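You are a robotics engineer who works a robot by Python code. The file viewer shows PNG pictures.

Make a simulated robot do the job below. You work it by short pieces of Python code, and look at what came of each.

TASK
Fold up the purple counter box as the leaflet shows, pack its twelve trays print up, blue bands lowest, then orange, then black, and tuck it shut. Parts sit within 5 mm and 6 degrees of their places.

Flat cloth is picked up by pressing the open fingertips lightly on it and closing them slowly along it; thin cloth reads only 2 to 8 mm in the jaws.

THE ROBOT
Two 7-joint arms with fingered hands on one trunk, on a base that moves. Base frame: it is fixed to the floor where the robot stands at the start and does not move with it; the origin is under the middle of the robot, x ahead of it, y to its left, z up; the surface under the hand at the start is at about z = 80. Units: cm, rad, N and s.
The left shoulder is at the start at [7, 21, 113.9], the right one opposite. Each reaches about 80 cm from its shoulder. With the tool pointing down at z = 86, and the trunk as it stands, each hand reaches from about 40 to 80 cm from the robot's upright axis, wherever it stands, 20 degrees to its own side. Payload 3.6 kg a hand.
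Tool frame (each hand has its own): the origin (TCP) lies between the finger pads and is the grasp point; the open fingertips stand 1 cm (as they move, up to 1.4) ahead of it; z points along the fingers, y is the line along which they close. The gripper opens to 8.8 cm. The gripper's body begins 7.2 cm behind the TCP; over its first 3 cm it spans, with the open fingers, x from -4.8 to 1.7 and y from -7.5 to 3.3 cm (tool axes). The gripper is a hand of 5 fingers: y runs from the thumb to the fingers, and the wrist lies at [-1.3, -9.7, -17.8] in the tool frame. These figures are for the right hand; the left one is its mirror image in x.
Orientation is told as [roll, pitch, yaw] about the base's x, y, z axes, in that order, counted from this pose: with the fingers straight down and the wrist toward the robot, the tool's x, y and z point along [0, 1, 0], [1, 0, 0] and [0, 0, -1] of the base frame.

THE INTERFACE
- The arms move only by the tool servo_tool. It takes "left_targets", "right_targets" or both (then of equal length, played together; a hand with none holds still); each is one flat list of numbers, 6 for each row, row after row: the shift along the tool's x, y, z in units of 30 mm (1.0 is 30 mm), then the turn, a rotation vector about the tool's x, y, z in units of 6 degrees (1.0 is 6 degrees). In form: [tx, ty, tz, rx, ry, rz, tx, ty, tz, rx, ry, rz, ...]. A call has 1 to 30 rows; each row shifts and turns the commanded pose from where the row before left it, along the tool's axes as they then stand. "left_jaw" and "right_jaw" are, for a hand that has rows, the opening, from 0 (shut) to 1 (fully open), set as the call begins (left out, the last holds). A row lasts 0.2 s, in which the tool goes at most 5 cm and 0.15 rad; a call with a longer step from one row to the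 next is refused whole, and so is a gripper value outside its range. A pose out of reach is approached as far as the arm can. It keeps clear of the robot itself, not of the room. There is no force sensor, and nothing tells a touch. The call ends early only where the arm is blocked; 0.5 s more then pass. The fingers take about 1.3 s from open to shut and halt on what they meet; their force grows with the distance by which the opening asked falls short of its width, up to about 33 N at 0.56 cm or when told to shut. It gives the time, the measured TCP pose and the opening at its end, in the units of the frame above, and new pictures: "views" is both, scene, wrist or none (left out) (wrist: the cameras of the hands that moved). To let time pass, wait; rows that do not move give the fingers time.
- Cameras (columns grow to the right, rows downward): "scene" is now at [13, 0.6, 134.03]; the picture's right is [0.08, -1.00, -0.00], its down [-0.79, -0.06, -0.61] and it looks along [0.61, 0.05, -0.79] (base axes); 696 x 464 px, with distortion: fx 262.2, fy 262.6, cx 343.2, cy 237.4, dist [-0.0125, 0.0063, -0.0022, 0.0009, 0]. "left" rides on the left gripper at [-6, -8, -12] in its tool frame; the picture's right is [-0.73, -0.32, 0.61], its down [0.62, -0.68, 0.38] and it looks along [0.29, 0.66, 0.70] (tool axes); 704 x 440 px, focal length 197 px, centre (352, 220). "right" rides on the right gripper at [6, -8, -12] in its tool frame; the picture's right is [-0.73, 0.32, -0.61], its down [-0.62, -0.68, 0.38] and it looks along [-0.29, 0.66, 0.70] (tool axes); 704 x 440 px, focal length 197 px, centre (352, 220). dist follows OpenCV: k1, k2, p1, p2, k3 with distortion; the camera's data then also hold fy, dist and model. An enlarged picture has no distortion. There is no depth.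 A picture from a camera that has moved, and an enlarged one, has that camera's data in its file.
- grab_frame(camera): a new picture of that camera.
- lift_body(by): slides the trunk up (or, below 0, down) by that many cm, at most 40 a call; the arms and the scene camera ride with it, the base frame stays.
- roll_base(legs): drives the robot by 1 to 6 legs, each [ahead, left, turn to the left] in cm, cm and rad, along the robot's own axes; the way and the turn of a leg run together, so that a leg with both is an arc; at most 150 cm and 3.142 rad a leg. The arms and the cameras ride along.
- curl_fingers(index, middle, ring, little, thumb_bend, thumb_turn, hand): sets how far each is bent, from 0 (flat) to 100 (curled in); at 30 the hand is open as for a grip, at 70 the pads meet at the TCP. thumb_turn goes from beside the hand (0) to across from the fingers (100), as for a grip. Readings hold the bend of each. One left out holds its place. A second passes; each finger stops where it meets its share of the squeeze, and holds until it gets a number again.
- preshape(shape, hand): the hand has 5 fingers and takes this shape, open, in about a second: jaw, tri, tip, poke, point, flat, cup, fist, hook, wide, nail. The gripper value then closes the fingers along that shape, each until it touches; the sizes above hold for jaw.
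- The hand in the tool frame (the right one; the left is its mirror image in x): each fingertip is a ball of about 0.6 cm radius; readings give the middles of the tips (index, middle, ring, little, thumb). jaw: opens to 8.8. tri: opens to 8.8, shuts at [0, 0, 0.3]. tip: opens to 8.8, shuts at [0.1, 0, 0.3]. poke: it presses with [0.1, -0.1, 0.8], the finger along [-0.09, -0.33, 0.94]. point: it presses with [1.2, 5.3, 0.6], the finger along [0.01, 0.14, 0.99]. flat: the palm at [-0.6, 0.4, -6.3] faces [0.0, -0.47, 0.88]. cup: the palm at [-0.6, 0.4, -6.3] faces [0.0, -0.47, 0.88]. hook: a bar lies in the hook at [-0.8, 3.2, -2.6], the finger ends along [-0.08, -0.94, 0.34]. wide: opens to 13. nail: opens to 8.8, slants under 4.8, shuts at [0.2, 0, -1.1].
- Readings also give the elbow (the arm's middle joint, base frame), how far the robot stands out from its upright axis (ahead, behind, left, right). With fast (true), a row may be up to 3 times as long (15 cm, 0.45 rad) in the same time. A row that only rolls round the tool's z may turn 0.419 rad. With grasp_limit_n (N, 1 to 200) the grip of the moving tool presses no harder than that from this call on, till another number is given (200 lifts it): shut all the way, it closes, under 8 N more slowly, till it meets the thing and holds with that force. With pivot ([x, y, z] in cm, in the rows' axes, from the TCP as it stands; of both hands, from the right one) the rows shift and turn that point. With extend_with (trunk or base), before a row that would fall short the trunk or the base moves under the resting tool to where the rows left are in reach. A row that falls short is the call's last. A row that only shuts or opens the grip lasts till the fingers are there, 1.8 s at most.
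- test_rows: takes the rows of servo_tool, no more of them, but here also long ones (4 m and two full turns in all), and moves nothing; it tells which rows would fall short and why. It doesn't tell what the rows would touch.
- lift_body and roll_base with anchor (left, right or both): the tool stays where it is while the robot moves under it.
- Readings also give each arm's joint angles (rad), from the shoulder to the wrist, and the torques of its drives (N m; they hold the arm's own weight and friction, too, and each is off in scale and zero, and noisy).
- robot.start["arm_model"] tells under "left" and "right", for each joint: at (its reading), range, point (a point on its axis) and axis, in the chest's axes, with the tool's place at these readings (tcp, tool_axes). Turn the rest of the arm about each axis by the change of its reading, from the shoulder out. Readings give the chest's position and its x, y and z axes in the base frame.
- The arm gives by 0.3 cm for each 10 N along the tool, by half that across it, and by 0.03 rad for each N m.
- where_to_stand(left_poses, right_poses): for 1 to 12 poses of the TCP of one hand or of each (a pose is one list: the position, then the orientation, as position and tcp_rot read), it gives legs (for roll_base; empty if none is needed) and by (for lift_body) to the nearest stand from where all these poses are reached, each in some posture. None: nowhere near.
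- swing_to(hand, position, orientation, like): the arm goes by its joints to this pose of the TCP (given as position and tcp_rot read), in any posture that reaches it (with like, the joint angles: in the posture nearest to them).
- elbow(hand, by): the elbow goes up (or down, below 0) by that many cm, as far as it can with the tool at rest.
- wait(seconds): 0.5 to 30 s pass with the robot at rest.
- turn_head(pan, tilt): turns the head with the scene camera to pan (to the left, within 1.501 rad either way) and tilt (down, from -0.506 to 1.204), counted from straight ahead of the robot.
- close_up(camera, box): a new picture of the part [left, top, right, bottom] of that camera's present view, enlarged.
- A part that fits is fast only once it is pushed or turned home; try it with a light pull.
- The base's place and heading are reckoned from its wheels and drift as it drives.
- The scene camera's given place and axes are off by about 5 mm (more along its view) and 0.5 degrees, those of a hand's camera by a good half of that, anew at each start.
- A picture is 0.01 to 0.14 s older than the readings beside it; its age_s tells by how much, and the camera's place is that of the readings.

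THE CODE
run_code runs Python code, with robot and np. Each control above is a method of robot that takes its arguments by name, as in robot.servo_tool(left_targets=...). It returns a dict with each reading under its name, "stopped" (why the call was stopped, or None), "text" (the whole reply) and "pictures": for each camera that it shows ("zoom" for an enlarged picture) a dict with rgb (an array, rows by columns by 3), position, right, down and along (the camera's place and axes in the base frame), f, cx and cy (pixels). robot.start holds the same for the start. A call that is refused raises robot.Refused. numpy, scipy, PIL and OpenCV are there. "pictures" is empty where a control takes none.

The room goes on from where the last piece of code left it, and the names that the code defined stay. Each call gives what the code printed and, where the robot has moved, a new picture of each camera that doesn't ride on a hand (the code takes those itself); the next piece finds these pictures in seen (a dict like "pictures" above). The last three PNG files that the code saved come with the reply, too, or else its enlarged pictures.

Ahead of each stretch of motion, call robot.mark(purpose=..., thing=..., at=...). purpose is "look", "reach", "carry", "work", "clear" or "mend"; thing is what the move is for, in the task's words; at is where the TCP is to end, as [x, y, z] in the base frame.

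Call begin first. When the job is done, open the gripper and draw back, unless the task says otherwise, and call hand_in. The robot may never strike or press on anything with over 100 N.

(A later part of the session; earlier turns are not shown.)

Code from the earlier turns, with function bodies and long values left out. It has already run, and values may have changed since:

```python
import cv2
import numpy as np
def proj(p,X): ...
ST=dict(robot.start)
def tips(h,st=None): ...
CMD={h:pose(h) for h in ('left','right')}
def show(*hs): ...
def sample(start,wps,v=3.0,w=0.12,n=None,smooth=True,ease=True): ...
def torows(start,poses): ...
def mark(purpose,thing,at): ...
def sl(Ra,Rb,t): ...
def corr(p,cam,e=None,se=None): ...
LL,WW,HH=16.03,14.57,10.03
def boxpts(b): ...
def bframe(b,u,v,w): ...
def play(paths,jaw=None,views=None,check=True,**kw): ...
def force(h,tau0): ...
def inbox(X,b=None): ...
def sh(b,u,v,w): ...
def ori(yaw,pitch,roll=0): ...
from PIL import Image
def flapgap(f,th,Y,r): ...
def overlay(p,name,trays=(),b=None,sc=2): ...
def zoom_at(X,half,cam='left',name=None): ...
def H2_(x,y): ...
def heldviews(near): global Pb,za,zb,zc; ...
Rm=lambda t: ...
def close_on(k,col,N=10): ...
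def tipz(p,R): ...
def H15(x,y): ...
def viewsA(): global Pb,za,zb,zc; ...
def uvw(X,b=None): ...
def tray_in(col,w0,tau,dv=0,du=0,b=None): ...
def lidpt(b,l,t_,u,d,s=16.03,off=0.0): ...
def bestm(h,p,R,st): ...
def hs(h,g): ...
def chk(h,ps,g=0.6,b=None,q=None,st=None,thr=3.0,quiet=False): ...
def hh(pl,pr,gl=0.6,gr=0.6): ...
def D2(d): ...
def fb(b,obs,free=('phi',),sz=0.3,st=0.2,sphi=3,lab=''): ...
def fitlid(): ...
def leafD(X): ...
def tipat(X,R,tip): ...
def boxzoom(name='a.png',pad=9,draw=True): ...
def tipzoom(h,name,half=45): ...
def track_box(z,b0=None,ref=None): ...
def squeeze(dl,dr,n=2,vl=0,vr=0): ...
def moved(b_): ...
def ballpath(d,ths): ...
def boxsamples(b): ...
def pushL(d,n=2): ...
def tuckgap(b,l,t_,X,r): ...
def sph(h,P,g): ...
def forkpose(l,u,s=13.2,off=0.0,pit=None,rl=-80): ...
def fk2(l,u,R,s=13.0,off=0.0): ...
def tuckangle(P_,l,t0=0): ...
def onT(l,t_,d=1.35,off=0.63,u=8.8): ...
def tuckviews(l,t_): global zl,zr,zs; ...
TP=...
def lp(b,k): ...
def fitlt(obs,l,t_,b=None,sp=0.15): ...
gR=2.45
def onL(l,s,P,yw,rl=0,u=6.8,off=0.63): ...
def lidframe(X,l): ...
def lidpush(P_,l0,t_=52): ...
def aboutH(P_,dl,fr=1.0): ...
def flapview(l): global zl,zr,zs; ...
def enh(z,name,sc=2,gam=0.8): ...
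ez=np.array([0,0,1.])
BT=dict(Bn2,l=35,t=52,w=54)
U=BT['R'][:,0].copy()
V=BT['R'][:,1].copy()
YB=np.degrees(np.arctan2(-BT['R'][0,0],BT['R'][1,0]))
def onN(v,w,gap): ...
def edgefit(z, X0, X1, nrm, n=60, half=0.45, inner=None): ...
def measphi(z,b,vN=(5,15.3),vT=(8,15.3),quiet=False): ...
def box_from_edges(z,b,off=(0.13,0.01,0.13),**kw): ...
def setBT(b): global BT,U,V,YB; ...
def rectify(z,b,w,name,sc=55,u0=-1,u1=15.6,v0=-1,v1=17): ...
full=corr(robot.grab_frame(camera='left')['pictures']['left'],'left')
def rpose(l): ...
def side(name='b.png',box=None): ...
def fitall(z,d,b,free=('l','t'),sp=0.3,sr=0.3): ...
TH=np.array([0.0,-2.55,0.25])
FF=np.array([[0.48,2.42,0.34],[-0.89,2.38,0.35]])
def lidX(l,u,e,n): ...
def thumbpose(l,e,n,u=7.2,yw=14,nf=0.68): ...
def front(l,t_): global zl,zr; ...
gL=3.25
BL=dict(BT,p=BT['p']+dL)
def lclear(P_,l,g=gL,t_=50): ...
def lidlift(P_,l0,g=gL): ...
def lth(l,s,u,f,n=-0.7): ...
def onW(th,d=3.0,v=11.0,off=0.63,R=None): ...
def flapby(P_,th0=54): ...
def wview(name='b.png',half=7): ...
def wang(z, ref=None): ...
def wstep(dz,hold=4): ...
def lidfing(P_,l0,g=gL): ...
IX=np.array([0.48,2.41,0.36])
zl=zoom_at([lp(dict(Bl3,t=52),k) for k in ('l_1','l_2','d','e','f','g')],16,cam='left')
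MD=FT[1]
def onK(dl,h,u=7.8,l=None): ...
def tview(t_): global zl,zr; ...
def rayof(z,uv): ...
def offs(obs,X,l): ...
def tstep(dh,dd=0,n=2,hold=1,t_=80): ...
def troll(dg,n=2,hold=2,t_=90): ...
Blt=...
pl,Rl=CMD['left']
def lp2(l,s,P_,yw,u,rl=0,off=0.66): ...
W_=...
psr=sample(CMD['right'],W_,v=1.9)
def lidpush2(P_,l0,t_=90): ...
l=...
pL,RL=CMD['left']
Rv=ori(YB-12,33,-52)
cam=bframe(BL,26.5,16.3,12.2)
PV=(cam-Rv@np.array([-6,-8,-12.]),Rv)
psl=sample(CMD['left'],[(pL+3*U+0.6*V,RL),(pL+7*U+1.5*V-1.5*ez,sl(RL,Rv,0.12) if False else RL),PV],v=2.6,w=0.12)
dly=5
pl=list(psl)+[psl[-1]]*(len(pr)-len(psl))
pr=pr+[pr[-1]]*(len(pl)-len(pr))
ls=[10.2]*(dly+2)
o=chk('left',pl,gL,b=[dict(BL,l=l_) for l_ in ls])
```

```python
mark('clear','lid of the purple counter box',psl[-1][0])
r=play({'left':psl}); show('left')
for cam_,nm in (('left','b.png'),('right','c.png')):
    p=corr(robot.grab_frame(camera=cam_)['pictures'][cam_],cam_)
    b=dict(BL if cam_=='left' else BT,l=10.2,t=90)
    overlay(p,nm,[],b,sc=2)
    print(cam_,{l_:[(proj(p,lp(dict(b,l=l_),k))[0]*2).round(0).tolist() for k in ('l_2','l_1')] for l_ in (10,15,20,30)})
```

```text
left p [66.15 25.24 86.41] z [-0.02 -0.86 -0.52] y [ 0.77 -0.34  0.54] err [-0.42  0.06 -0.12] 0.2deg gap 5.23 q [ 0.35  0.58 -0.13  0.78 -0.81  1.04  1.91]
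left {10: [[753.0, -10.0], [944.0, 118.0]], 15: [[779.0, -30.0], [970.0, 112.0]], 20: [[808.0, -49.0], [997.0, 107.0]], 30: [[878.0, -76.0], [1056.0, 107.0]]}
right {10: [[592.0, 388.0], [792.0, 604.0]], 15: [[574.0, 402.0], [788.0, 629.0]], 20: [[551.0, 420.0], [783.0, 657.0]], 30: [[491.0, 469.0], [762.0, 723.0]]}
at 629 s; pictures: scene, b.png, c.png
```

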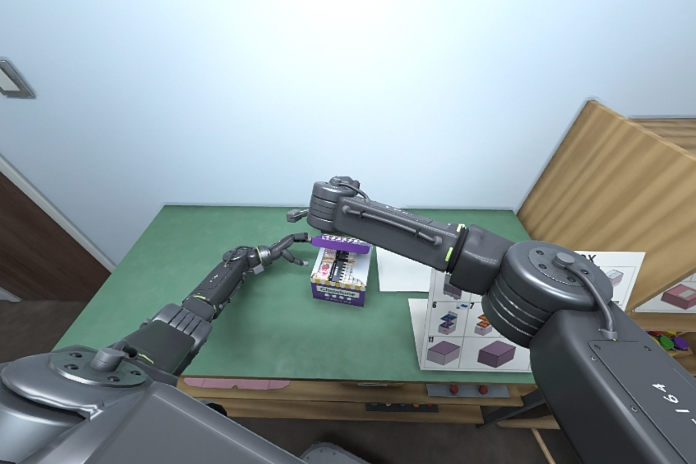

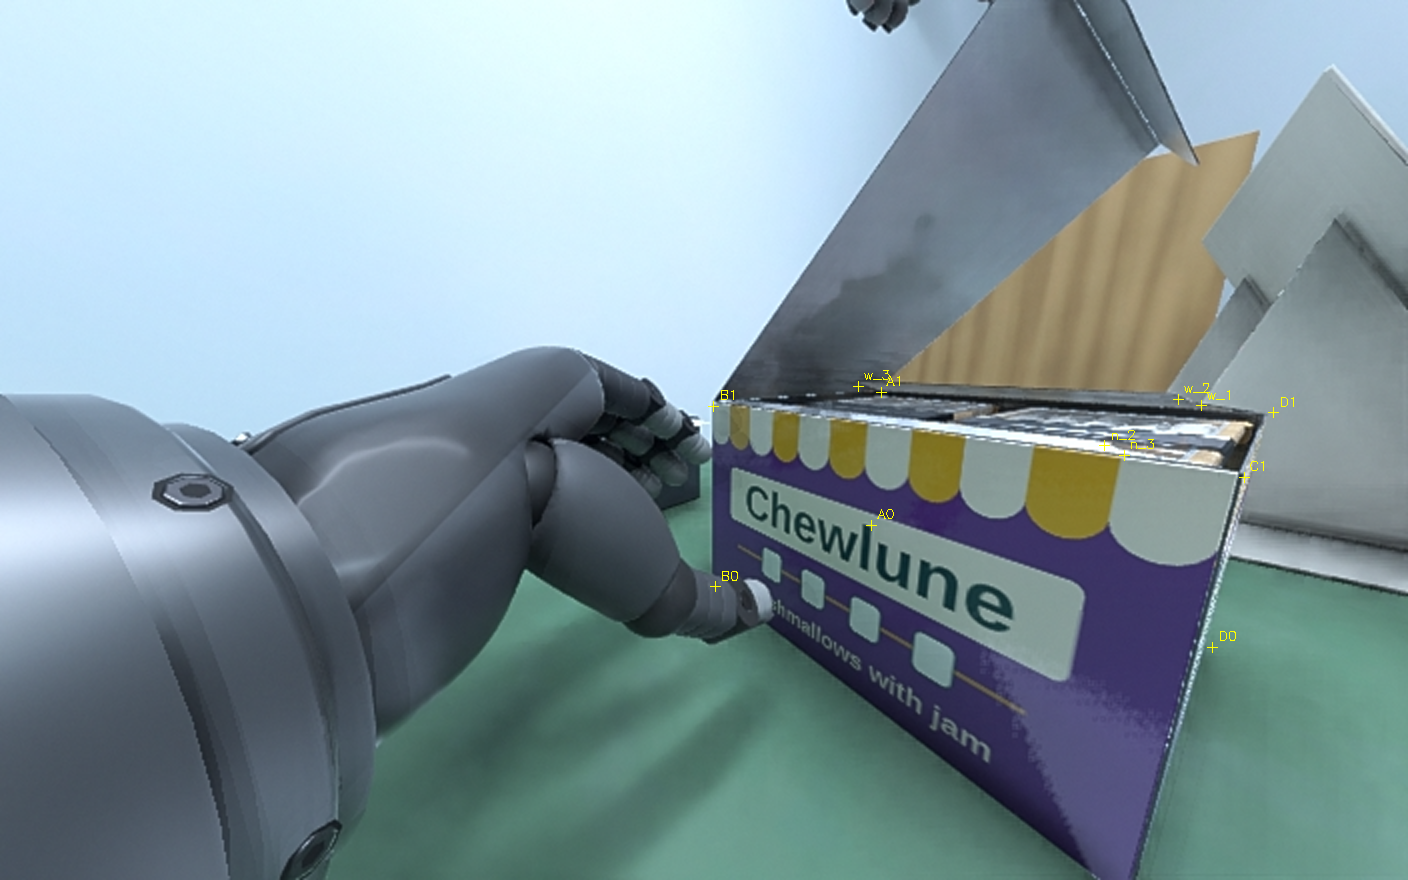

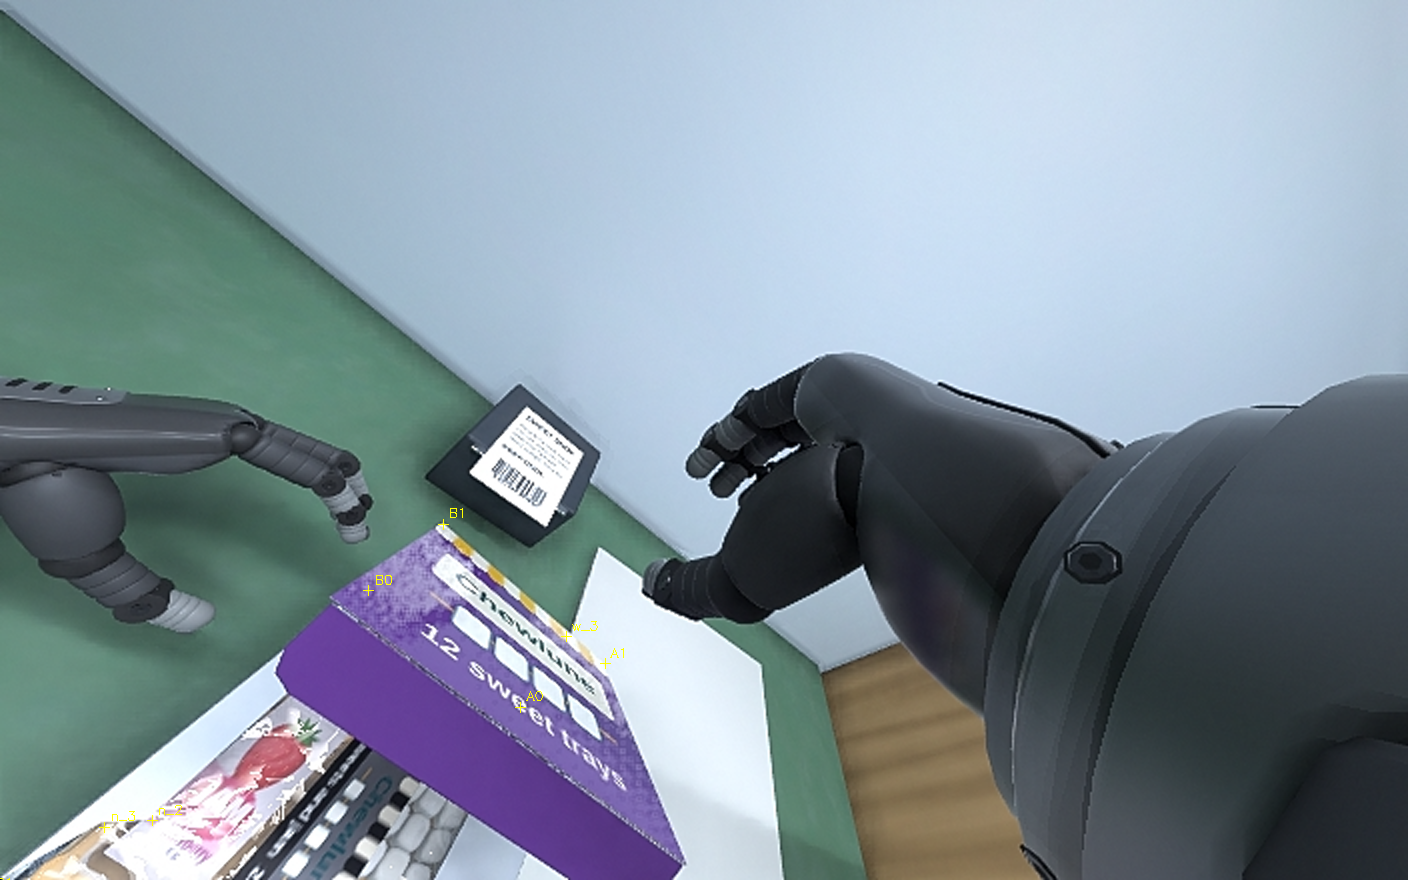

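```python
pr_=corr(robot.grab_frame(camera='right')['pictures']['right'],'right'); pl_=corr(robot.grab_frame(camera='left')['pictures']['left'],'left')
for l_ in (42,44,46,48,50):
    b=dict(BT,l=l_,t=90); print(l_,[(proj(pr_,lp(b,k))[0]*2).round(0).tolist() for k in ('l_2','l_1','b','d','e','g')], [(proj(pl_,lp(dict(BL,l=l_,t=90),k))[0]*2).round(0).tolist() for k in ('l_1','g','e')])
```

```text
42 [[389.0, 552.0], [719.0, 818.0], [346.0, 599.0], [350.0, 641.0], [663.0, 867.0], [692.0, 857.0]] [[1130.0, 125.0], [1160.0, 136.0], [1172.0, 136.0]]
44 [[369.0, 568.0], [709.0, 835.0], [325.0, 617.0], [329.0, 660.0], [651.0, 884.0], [681.0, 875.0]] [[1142.0, 131.0], [1171.0, 144.0], [1183.0, 144.0]]
46 [[349.0, 585.0], [699.0, 852.0], [303.0, 635.0], [308.0, 679.0], [638.0, 902.0], [669.0, 892.0]] [[1154.0, 137.0], [1183.0, 151.0], [1195.0, 153.0]]
48 [[328.0, 603.0], [689.0, 869.0], [282.0, 654.0], [286.0, 697.0], [626.0, 919.0], [658.0, 909.0]] [[1166.0, 144.0], [1194.0, 160.0], [1206.0, 163.0]]
50 [[306.0, 621.0], [678.0, 886.0], [260.0, 672.0], [265.0, 716.0], [612.0, 935.0], [645.0, 925.0]] [[1177.0, 151.0], [1205.0, 169.0], [1217.0, 174.0]]
at 629 s; pictures: none, as the robot has not moved
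```

```python
L0=47.6
old=list(psr)
w0=(old[7][0]+0.9*ez-0.2*V,old[7][1])
psr2=sample(CMD['right'],[w0,old[8],old[9],old[10],old[11],old[12]],v=2.0,w=0.1)
def lidang(P_,l0):
    l=l0
    X,r,Nm=sph('right',P_,gR); Y=inbox(X,BT)
    while l<95:
        g1,i,n1=flapgap('l',l,Y,r)
        if g1>=0: break
        l+=0.1
    return l,Nm[i]
l_=L0; ls=[]
for P_ in psr2:
    l_,nm=lidang(P_,l_); ls.append(l_); X,r,Nm=sph('right',P_,gR); g=tuckgap(BT,l_,90,X,r)
    print(round(l_,1),nm,'tuck',round(g[0],2),Nm[g[1]],lidframe(P_[0]+P_[1]@TH,l_).round(2),lidframe(P_[0]+P_[1]@MD,l_).round(2))
o=chk('right',psr2,gR,b=[dict(BT,l=x) for x in ls]); print([round(x['q'][5],2) for x in o])
print(hh([CMD['left']]*len(psr2),psr2,gL,gR))
```

```text
47.6 th tuck 4.87 th [ 7.9  16.73  5.33] [ 7.73 14.53  9.79]
47.6 th tuck 3.33 th [ 7.71 17.3   3.63] [ 7.63 14.97  8.03]
47.6 th tuck 1.96 th [ 7.53 17.67  1.89] [ 7.55 15.22  6.21]
47.6 th tuck 1.2 th [ 7.39 17.84  0.12] [ 7.51 15.27  4.37]
47.6 th tuck 1.16 th [ 7.27 17.82 -1.65] [ 7.5  15.12  2.52]
47.6 idx tuck 0.57 idx [ 7.21 17.55 -3.41] [ 7.5  14.77  0.7 ]
54.4 idx tuck 1.07 th [ 7.21 17.48 -3.06] [ 7.5  14.2   0.66]
61.7 idx tuck 0.96 th [ 7.21 17.59 -2.6 ] [ 7.5  13.82  0.64]
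69.0 idx tuck 0.7 th [ 7.2  17.4  -2.07] [ 7.5  13.21  0.59]
76.8 idx tuck 0.48 th [ 7.2  17.2  -1.43] [ 7.5  12.65  0.56]
79.7 mid tuck 0.12 th [ 7.2  16.84 -1.33] [ 7.49 12.24  0.55]
right 11 {'Fw': (1.29, 'th', 10), 'w': (2.73, 'ring', 10), 'l': (0.0, 'idx', 6)} arm: m 0.16 clr 10.6 err 0.0 [ 1.15 -0.11 -1.71  1.4   0.29 -1.13  1.41] [ 27. -10. 113.]
[np.float64(-1.24), np.float64(-1.25), np.float64(-1.25), np.float64(-1.24), np.float64(-1.22), np.float64(-1.21), np.float64(-1.21), np.float64(-1.2), np.float64(-1.18), np.float64(-1.15), np.float64(-1.13)]
(12.6, 'th', 'idx', 10)
at 629 s; pictures: none, as the robot has not moved
```

```python
mark('work','lid of the purple counter box',psr2[-1][0])
tau0=np.array(ST['right_joint torques'])
r=play({'right':psr2}); show('right')
Bl=dict(BL)
zl=zoom_at([lp(dict(BL,l=80,t=90),k) for k in ('l_2','d','l_1','e')]+[boxpts(BL)[k] for k in ('C1','D1')],28,cam='left'); overlay(zl,'b.png',[],dict(BL,l=80),sc=2)
zr=zoom_at([lp(dict(BT,l=80,t=90),k) for k in ('l_2','d','l_1','e')]+[boxpts(BT)[k] for k in ('C1','D1')],10,cam='right'); overlay(zr,'c.png',[],None,sc=2)
print({k:(proj(zl,lp(dict(BL,l=80,t=90),k))[0]*2).round(0).tolist() for k in ('l_2','l_1','b','d','e','g','C1','D1','w_2')})
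print({k:(proj(zr,lp(dict(BT,l=80,t=90),k))[0]*2).round(0).tolist() for k in ('l_2','l_1','b','d','e','g','C1','D1','w_2')})
print([lidframe(x,80).round(2) for x in tips('right')[[0,1,4]]], inbox(tips('right')[4],BT).round(2))
```

```text
right p [54.58 16.81 92.71] z [ 0.23  0.01 -0.97] y [0.97 0.03 0.23] err [-0.21 -0.01  0.06] 0.1deg gap 3.63 q [ 1.09 -0.1  -1.64  1.41  0.24 -1.16  1.34]
{'l_2': [923.0, 183.0], 'l_1': [998.0, 258.0], 'b': [937.0, 438.0], 'd': [951.0, 542.0], 'e': [1003.0, 436.0], 'g': [1002.0, 376.0], 'C1': [879.0, 705.0], 'D1': [976.0, 499.0], 'w_2': [671.0, 455.0]}
{'l_2': [423.0, 51.0], 'l_1': [1094.0, 783.0], 'b': [378.0, 124.0], 'd': [395.0, 197.0], 'e': [944.0, 782.0], 'g': [1012.0, 805.0], 'C1': [320.0, 164.0], 'D1': [952.0, 835.0], 'w_2': [859.0, 561.0]}
[array([ 8.89, 12.78,  0.62]), array([ 7.47, 12.28,  0.7 ]), array([ 7.14, 17.02, -1.33])] [ 7.14 16.99 11.67]
at 632 s; pictures: scene, b.png, c.png
```

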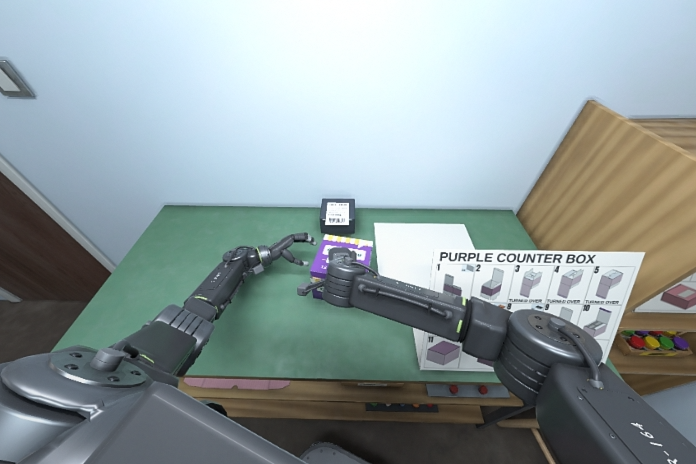

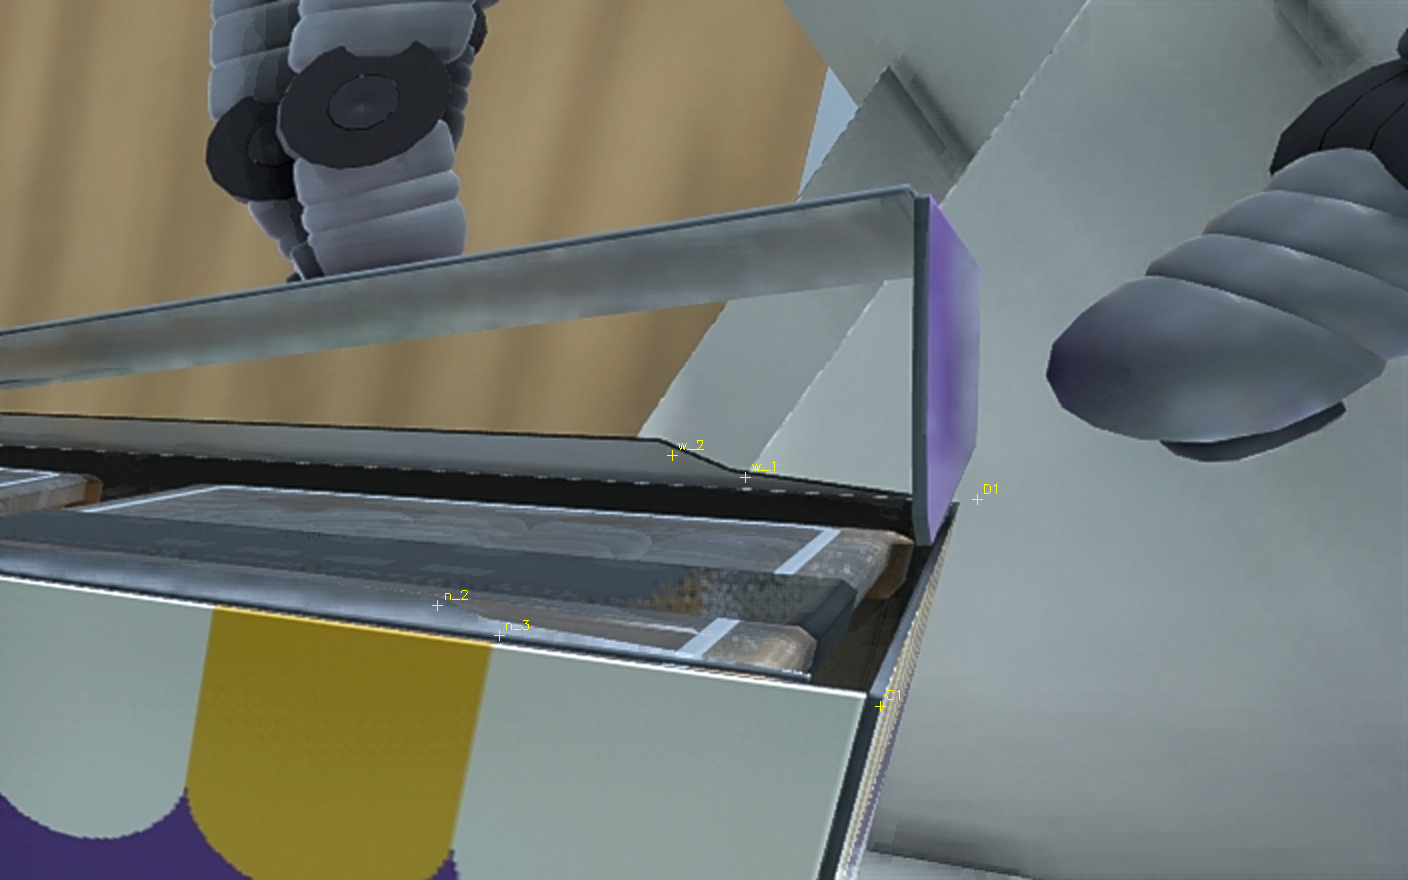

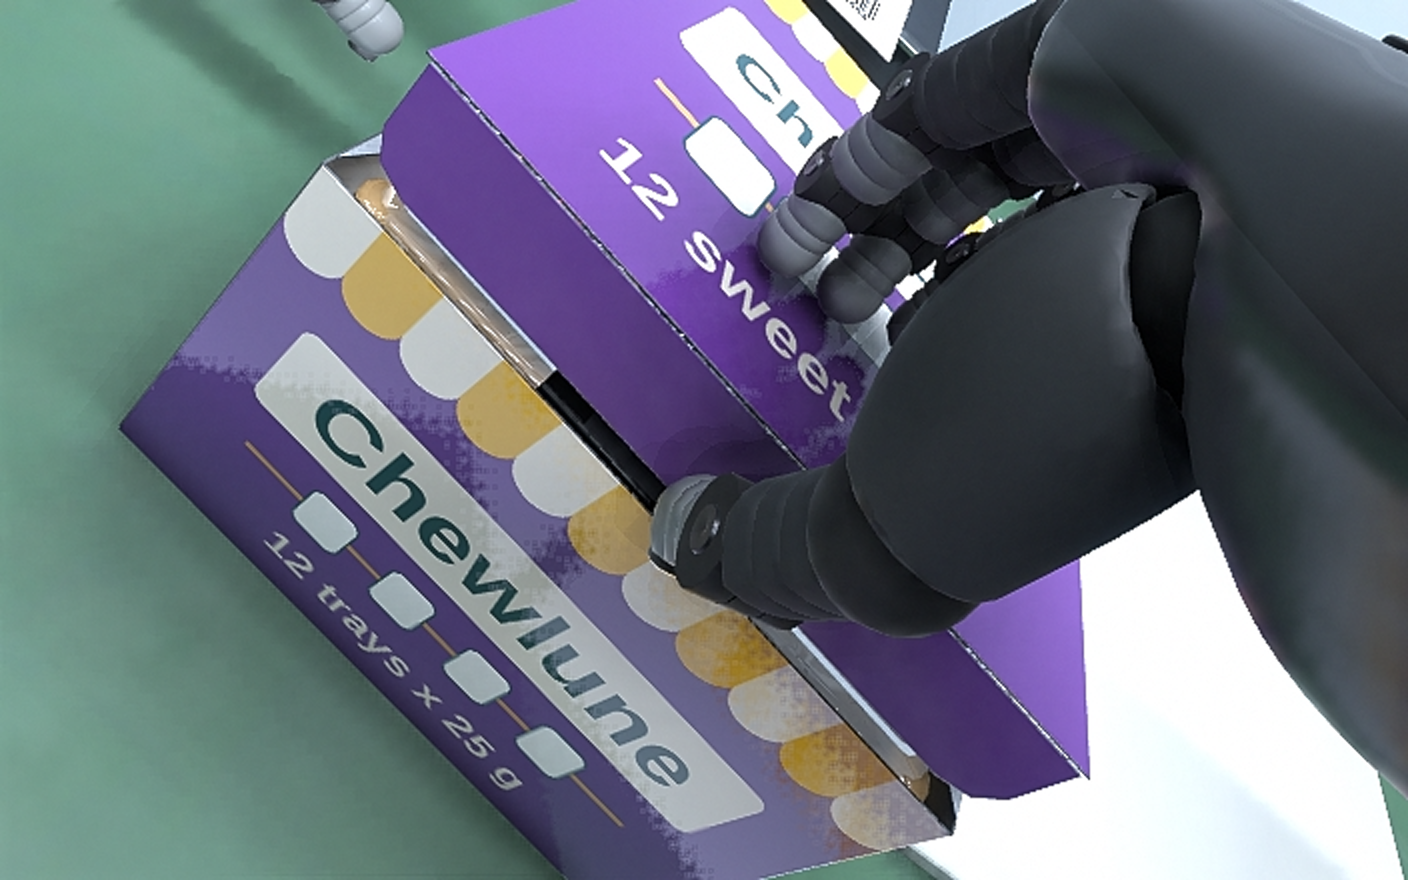

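```python
print(TP)
cL=fitall(zl,{'l_2':(920,191),'b':(921,440),'d':(923,544),'e':(972,450),'l_1':(976,264),'C1':(874,697),'D1':(957,503)},dict(BL,l=80,t=92))
cR=fitall(zr,{'l_2':(428,51),'l_1':(1090,779),'b':(383,128),'d':(400,198),'e':(943,786),'g':(1005,800),'C1':(325,160),'D1':(953,834)},dict(BT,l=80,t=92))
for c in (cL,cR): print({k:inbox(lp(c,k),c).round(2).tolist() for k in ('l_2','d','e')})
print(inbox(tips('right')[4],cR), lidframe(tips('right')[4],cR['l']))
```

```text
{'l_2': (14.52, 0), 'l_1': (0.05, 0), 'a': (14.370000000000001, 0), 'b': (14.3, 1.36), 'c': (14.01, 1.79), 'd': (13.43, 2.01), 'e': (1.14, 2.01), 'f': (0.56, 1.79), 'g': (0.27, 1.36), 'h': (0.2, 0)}
shift uvw [-0.2  -0.08 -0.03] rot [ 0.29 -0.17  0.44] {'l': '80.1+-0.1', 't': '91.8+-0.2'} {'l_2': [-0.0, -1.0], 'b': [-3.0, 2.0], 'd': [1.0, -0.0], 'e': [0.0, -6.0], 'l_1': [1.0, 4.0], 'C1': [1.0, 0.0], 'D1': [-1.0, -0.0]}
shift uvw [-0.01 -0.1  -0.02] rot [ 0.18  0.11 -0.08] {'l': '80.2+-0.2', 't': '89.2+-1.6'} {'l_2': [-0.0, 1.0], 'l_1': [1.0, 2.0], 'b': [-1.0, -3.0], 'd': [-1.0, -1.0], 'e': [-2.0, -6.0], 'g': [4.0, 3.0], 'C1': [2.0, 2.0], 'D1': [-0.0, -3.0]}
{'l_2': [14.52, 15.76, 12.78], 'd': [13.43, 16.05, 10.79], 'e': [1.14, 16.05, 10.79]}
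{'l_2': [14.52, 15.77, 12.76], 'd': [13.43, 16.14, 10.78], 'e': [1.14, 16.14, 10.78]}
[ 7.16 17.1  11.69] [ 7.14 17.02 -1.28]
at 632 s; pictures: none, as the robot has not moved
```

```python
LBOX=None
def look2(l,t_):
    global zl,zr
    zl=zoom_at([lp(dict(BL,l=80,t=90),k) for k in ('l_2','d','l_1','e')]+[boxpts(BL)[k] for k in ('C1','D1')],28,cam='left'); overlay(zl,'b.png',[],None,sc=2)
    zr=zoom_at([lp(dict(BT,l=l,t=t_),k) for k in ('l_2','d','l_1','e')]+[boxpts(BT)[k] for k in ('C1','D1')],10,cam='right'); overlay(zr,'c.png',[],None,sc=2)
    for tt in (t_-5,t_,t_+5): print(tt,{k:(proj(zl,lp(dict(cL,l=l,t=tt),k))[0]*2).round(0).tolist() for k in ('l_2','l_1','d','e','C1','D1')})
    print([inbox(x,cR).round(2) for x in tips('right')[[0,1,4]]], (proj(zl,tips('right')[4])[0]*2).round(0),'F',(force('right',tau0)@BT['R']).round(1))
tau0=np.array(ST['right_joint torques'])
p,R=CMD['right']; P1=(p-0.5*V-0.25*ez,R)
mark('work','tuck of the purple counter box',P1[0])
r=play({'right':sample(CMD['right'],[P1],n=3)+[P1]},check=False); show('right')
look2(81.3,95)
```

```text
right p [55.21 16.77 92.35] z [ 0.23  0.01 -0.97] y [0.97 0.03 0.23] err [-0.07  0.06 -0.05] 0.1deg gap 3.65 q [ 1.09 -0.11 -1.64  1.38  0.24 -1.14  1.33]
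90 {'l_2': [921.0, 249.0], 'l_1': [978.0, 294.0], 'd': [931.0, 595.0], 'e': [976.0, 470.0], 'C1': [875.0, 693.0], 'D1': [956.0, 500.0]}
95 {'l_2': [921.0, 249.0], 'l_1': [978.0, 294.0], 'd': [881.0, 594.0], 'e': [950.0, 470.0], 'C1': [875.0, 693.0], 'D1': [956.0, 500.0]}
100 {'l_2': [921.0, 249.0], 'l_1': [978.0, 294.0], 'd': [834.0, 590.0], 'e': [924.0, 470.0], 'C1': [875.0, 693.0], 'D1': [956.0, 500.0]}
[array([ 9.01, 11.96, 12.53]), array([ 7.59, 11.45, 12.53]), array([ 7.25, 16.47, 11.33])] [1012.  417.] F [0.2 0.2 0.3]
at 633 s; pictures: scene, b.png, c.png
```

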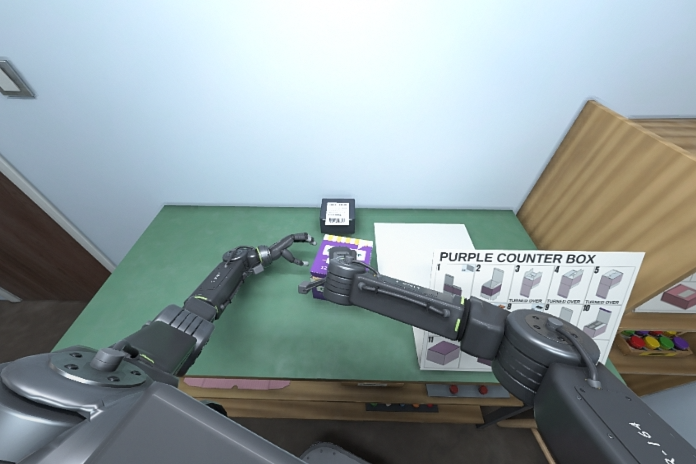

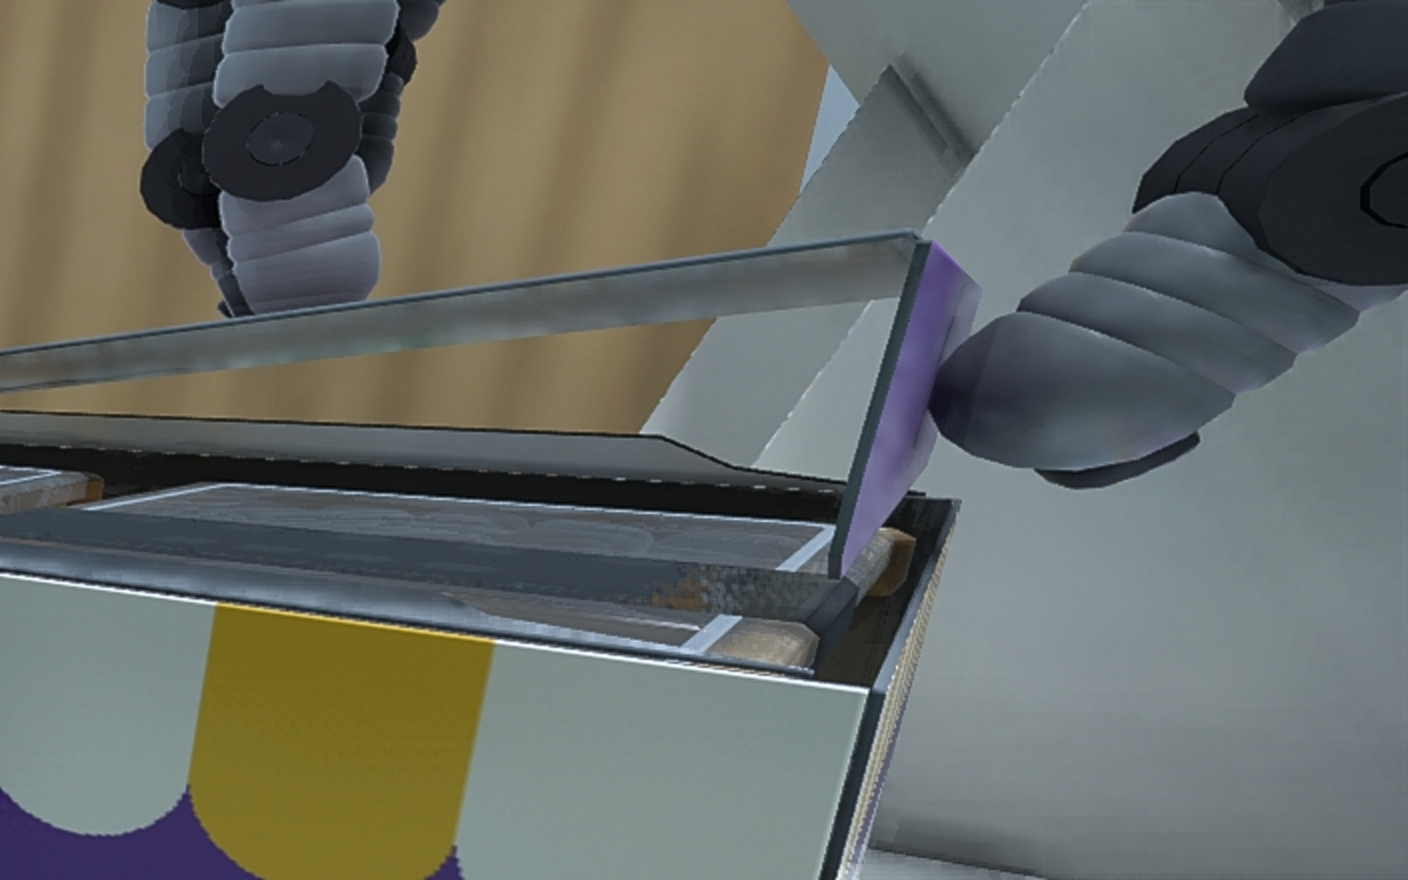

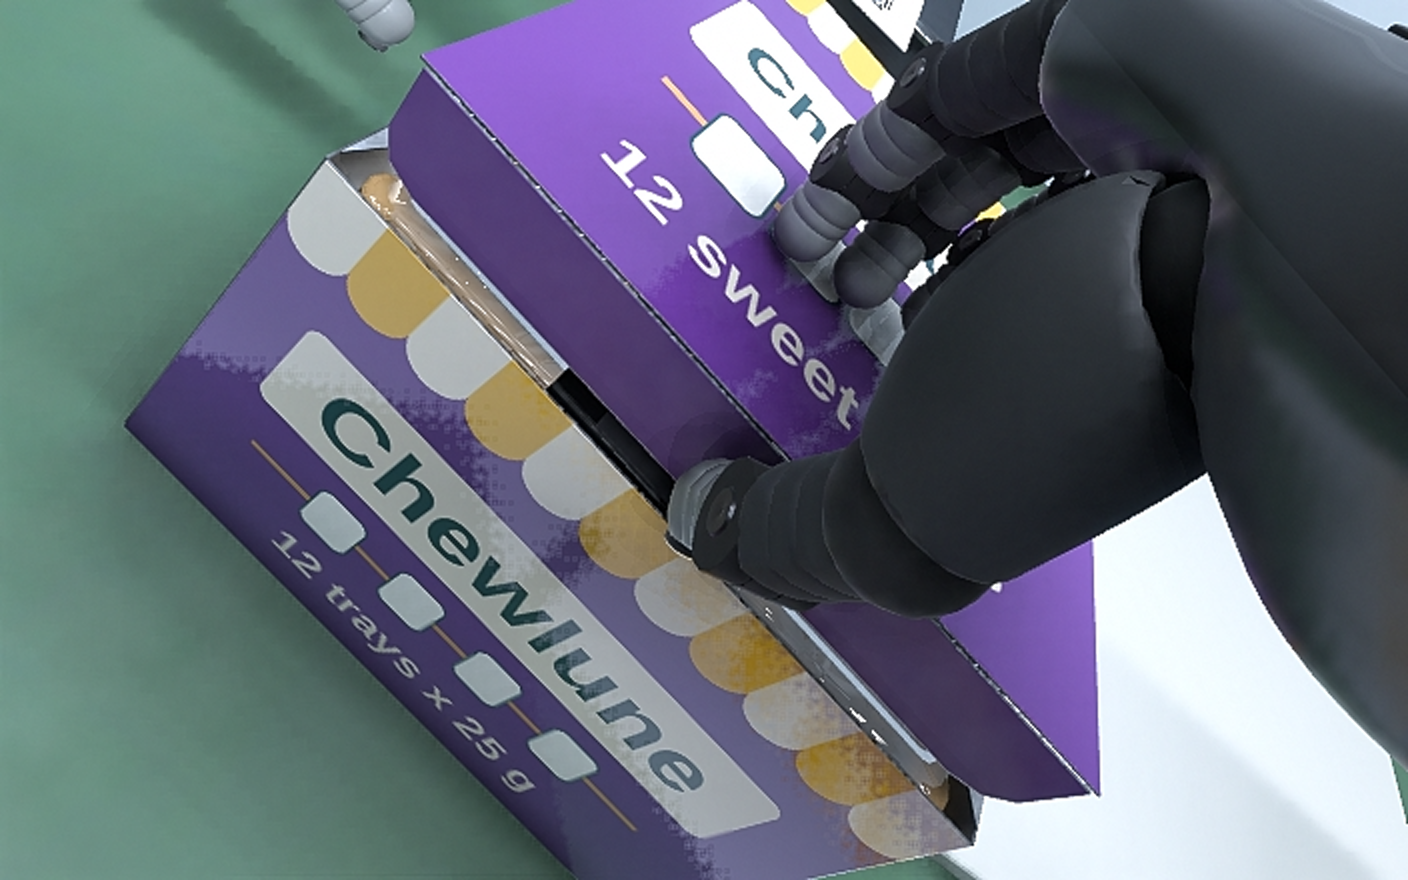

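```python
p,R=CMD['right']; P1=(p+0.14*V-0.65*ez,R)
r=play({'right':sample(CMD['right'],[P1],n=3)+[P1]},check=False); show('right')
look2(84,98)
```

```text
right p [55.24 16.58 91.65] z [ 0.23  0.01 -0.97] y [0.97 0.03 0.23] err [ 0.09 -0.16 -0.1 ] 0.2deg gap 3.69 q [ 1.07 -0.1  -1.65  1.38  0.23 -1.13  1.33]
93 {'l_2': [919.0, 390.0], 'l_1': [977.0, 359.0], 'd': [873.0, 716.0], 'e': [945.0, 536.0], 'C1': [878.0, 693.0], 'D1': [957.0, 500.0]}
98 {'l_2': [919.0, 390.0], 'l_1': [977.0, 359.0], 'd': [827.0, 709.0], 'e': [919.0, 534.0], 'C1': [878.0, 693.0], 'D1': [957.0, 500.0]}
103 {'l_2': [919.0, 390.0], 'l_1': [977.0, 359.0], 'd': [782.0, 701.0], 'e': [894.0, 531.0], 'C1': [878.0, 693.0], 'D1': [957.0, 500.0]}
[array([ 8.83, 11.89, 11.83]), array([ 7.42, 11.49, 11.87]), array([ 7.08, 16.34, 10.67])] [968. 492.] F [-1.2  1.5  1. ]
at 634 s; pictures: scene, b.png, c.png
```

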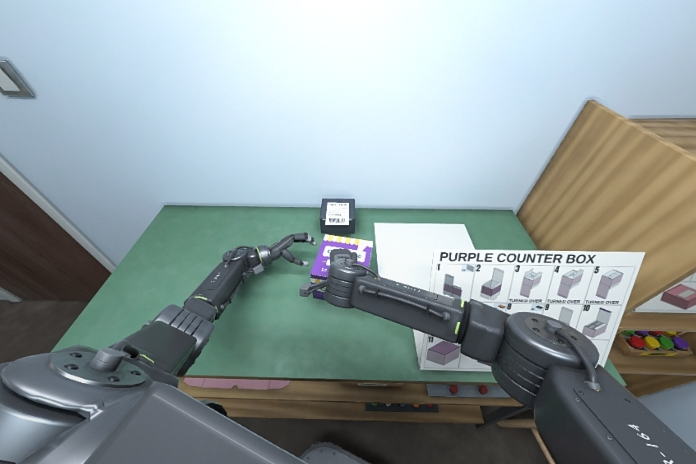

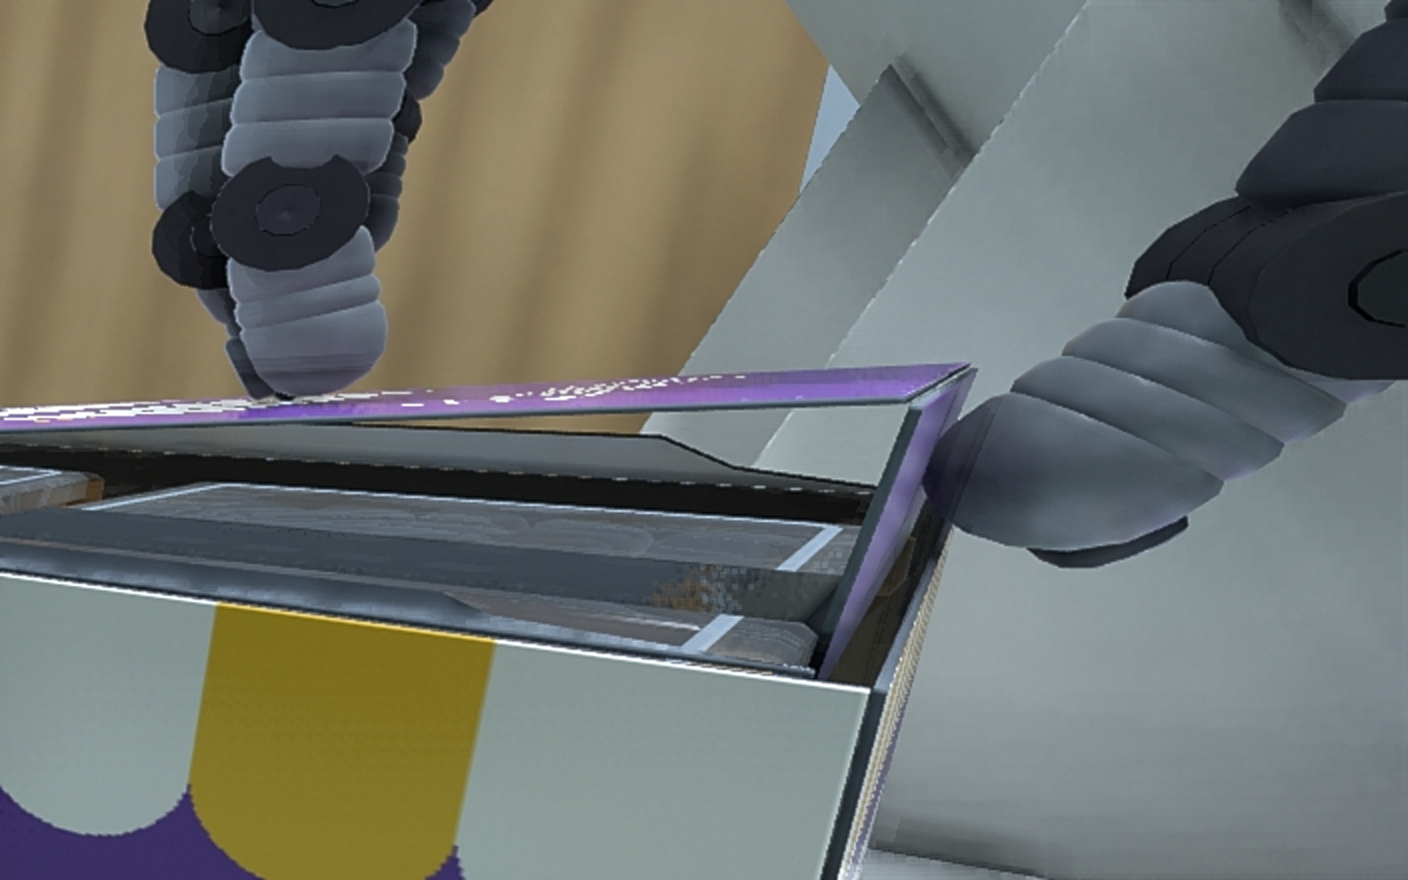

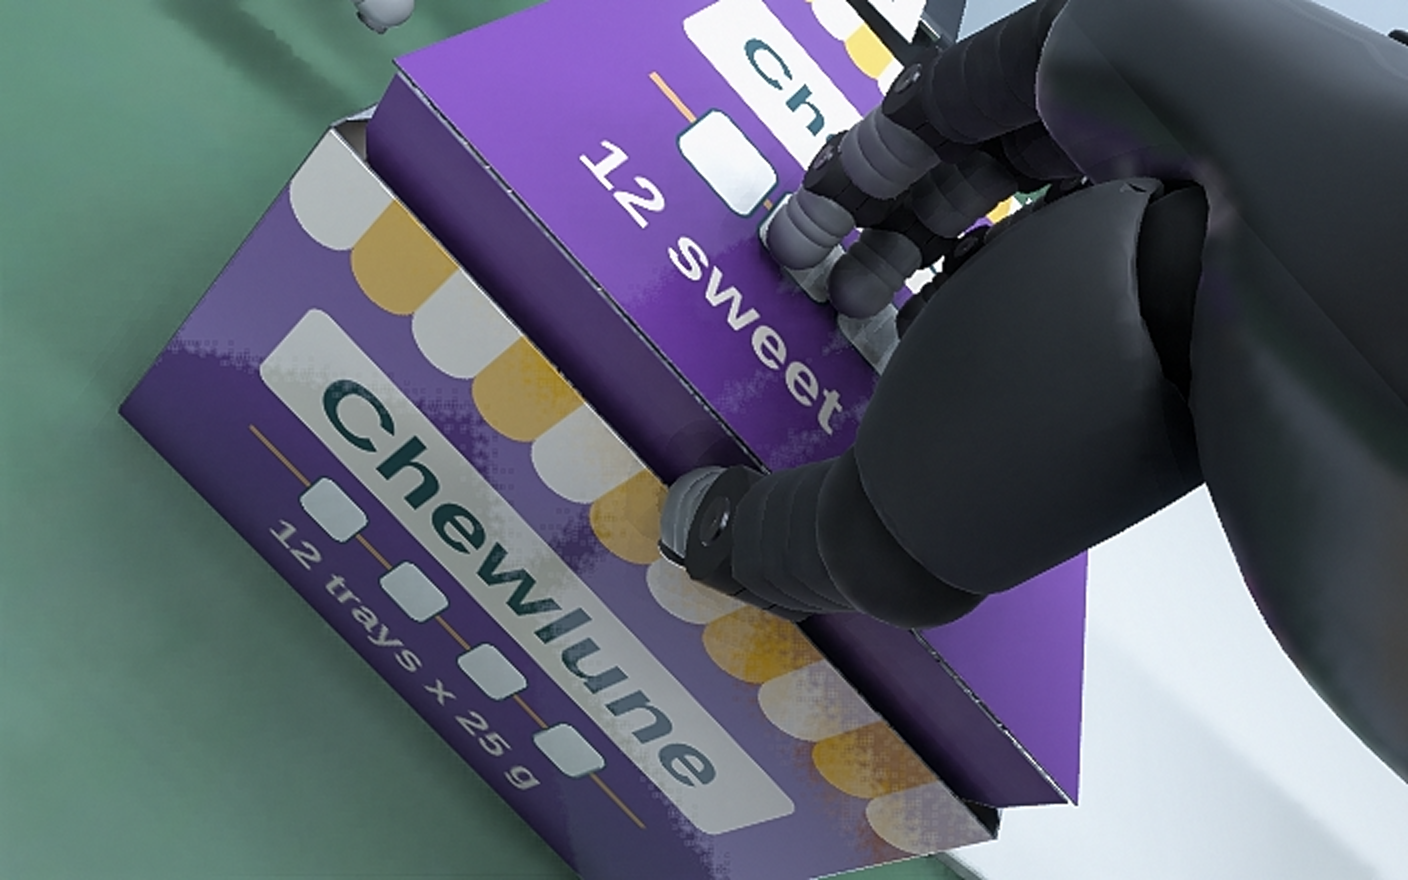

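```python
p,R=CMD['right']
ps=[(p+0.35*V-0.03*ez,R),(p+0.9*V-0.15*ez,R),(p+1.5*V-0.40*ez,R),(p+1.9*V-0.65*ez,R),(p+2.0*V-0.78*ez,R)]
mark('work','lid of the purple counter box',ps[-1][0])
r=play({'right':ps+[ps[-1]]},check=False); show('right')
look2(88.3,92)
```

```text
right p [53.18 17.13 90.95] z [ 0.23  0.01 -0.97] y [0.97 0.03 0.23] err [-0.01 -0.03 -0.02] 0.1deg gap 3.59 q [ 1.   -0.08 -1.61  1.44  0.15 -1.18  1.31]
87 {'l_2': [889.0, 608.0], 'l_1': [962.0, 460.0], 'd': [863.0, 905.0], 'e': [939.0, 638.0], 'C1': [878.0, 693.0], 'D1': [957.0, 500.0]}
92 {'l_2': [889.0, 608.0], 'l_1': [962.0, 460.0], 'd': [817.0, 896.0], 'e': [913.0, 636.0], 'C1': [878.0, 693.0], 'D1': [957.0, 500.0]}
97 {'l_2': [889.0, 608.0], 'l_1': [962.0, 460.0], 'd': [773.0, 885.0], 'e': [889.0, 633.0], 'C1': [878.0, 693.0], 'D1': [957.0, 500.0]}
[array([ 8.93, 14.02, 11.12]), array([ 7.52, 13.62, 11.16]), array([ 7.18, 18.47,  9.96])] [1436.  611.] F [-1.1  2.8  1.3]
at 635 s; pictures: scene, b.png, c.png
```

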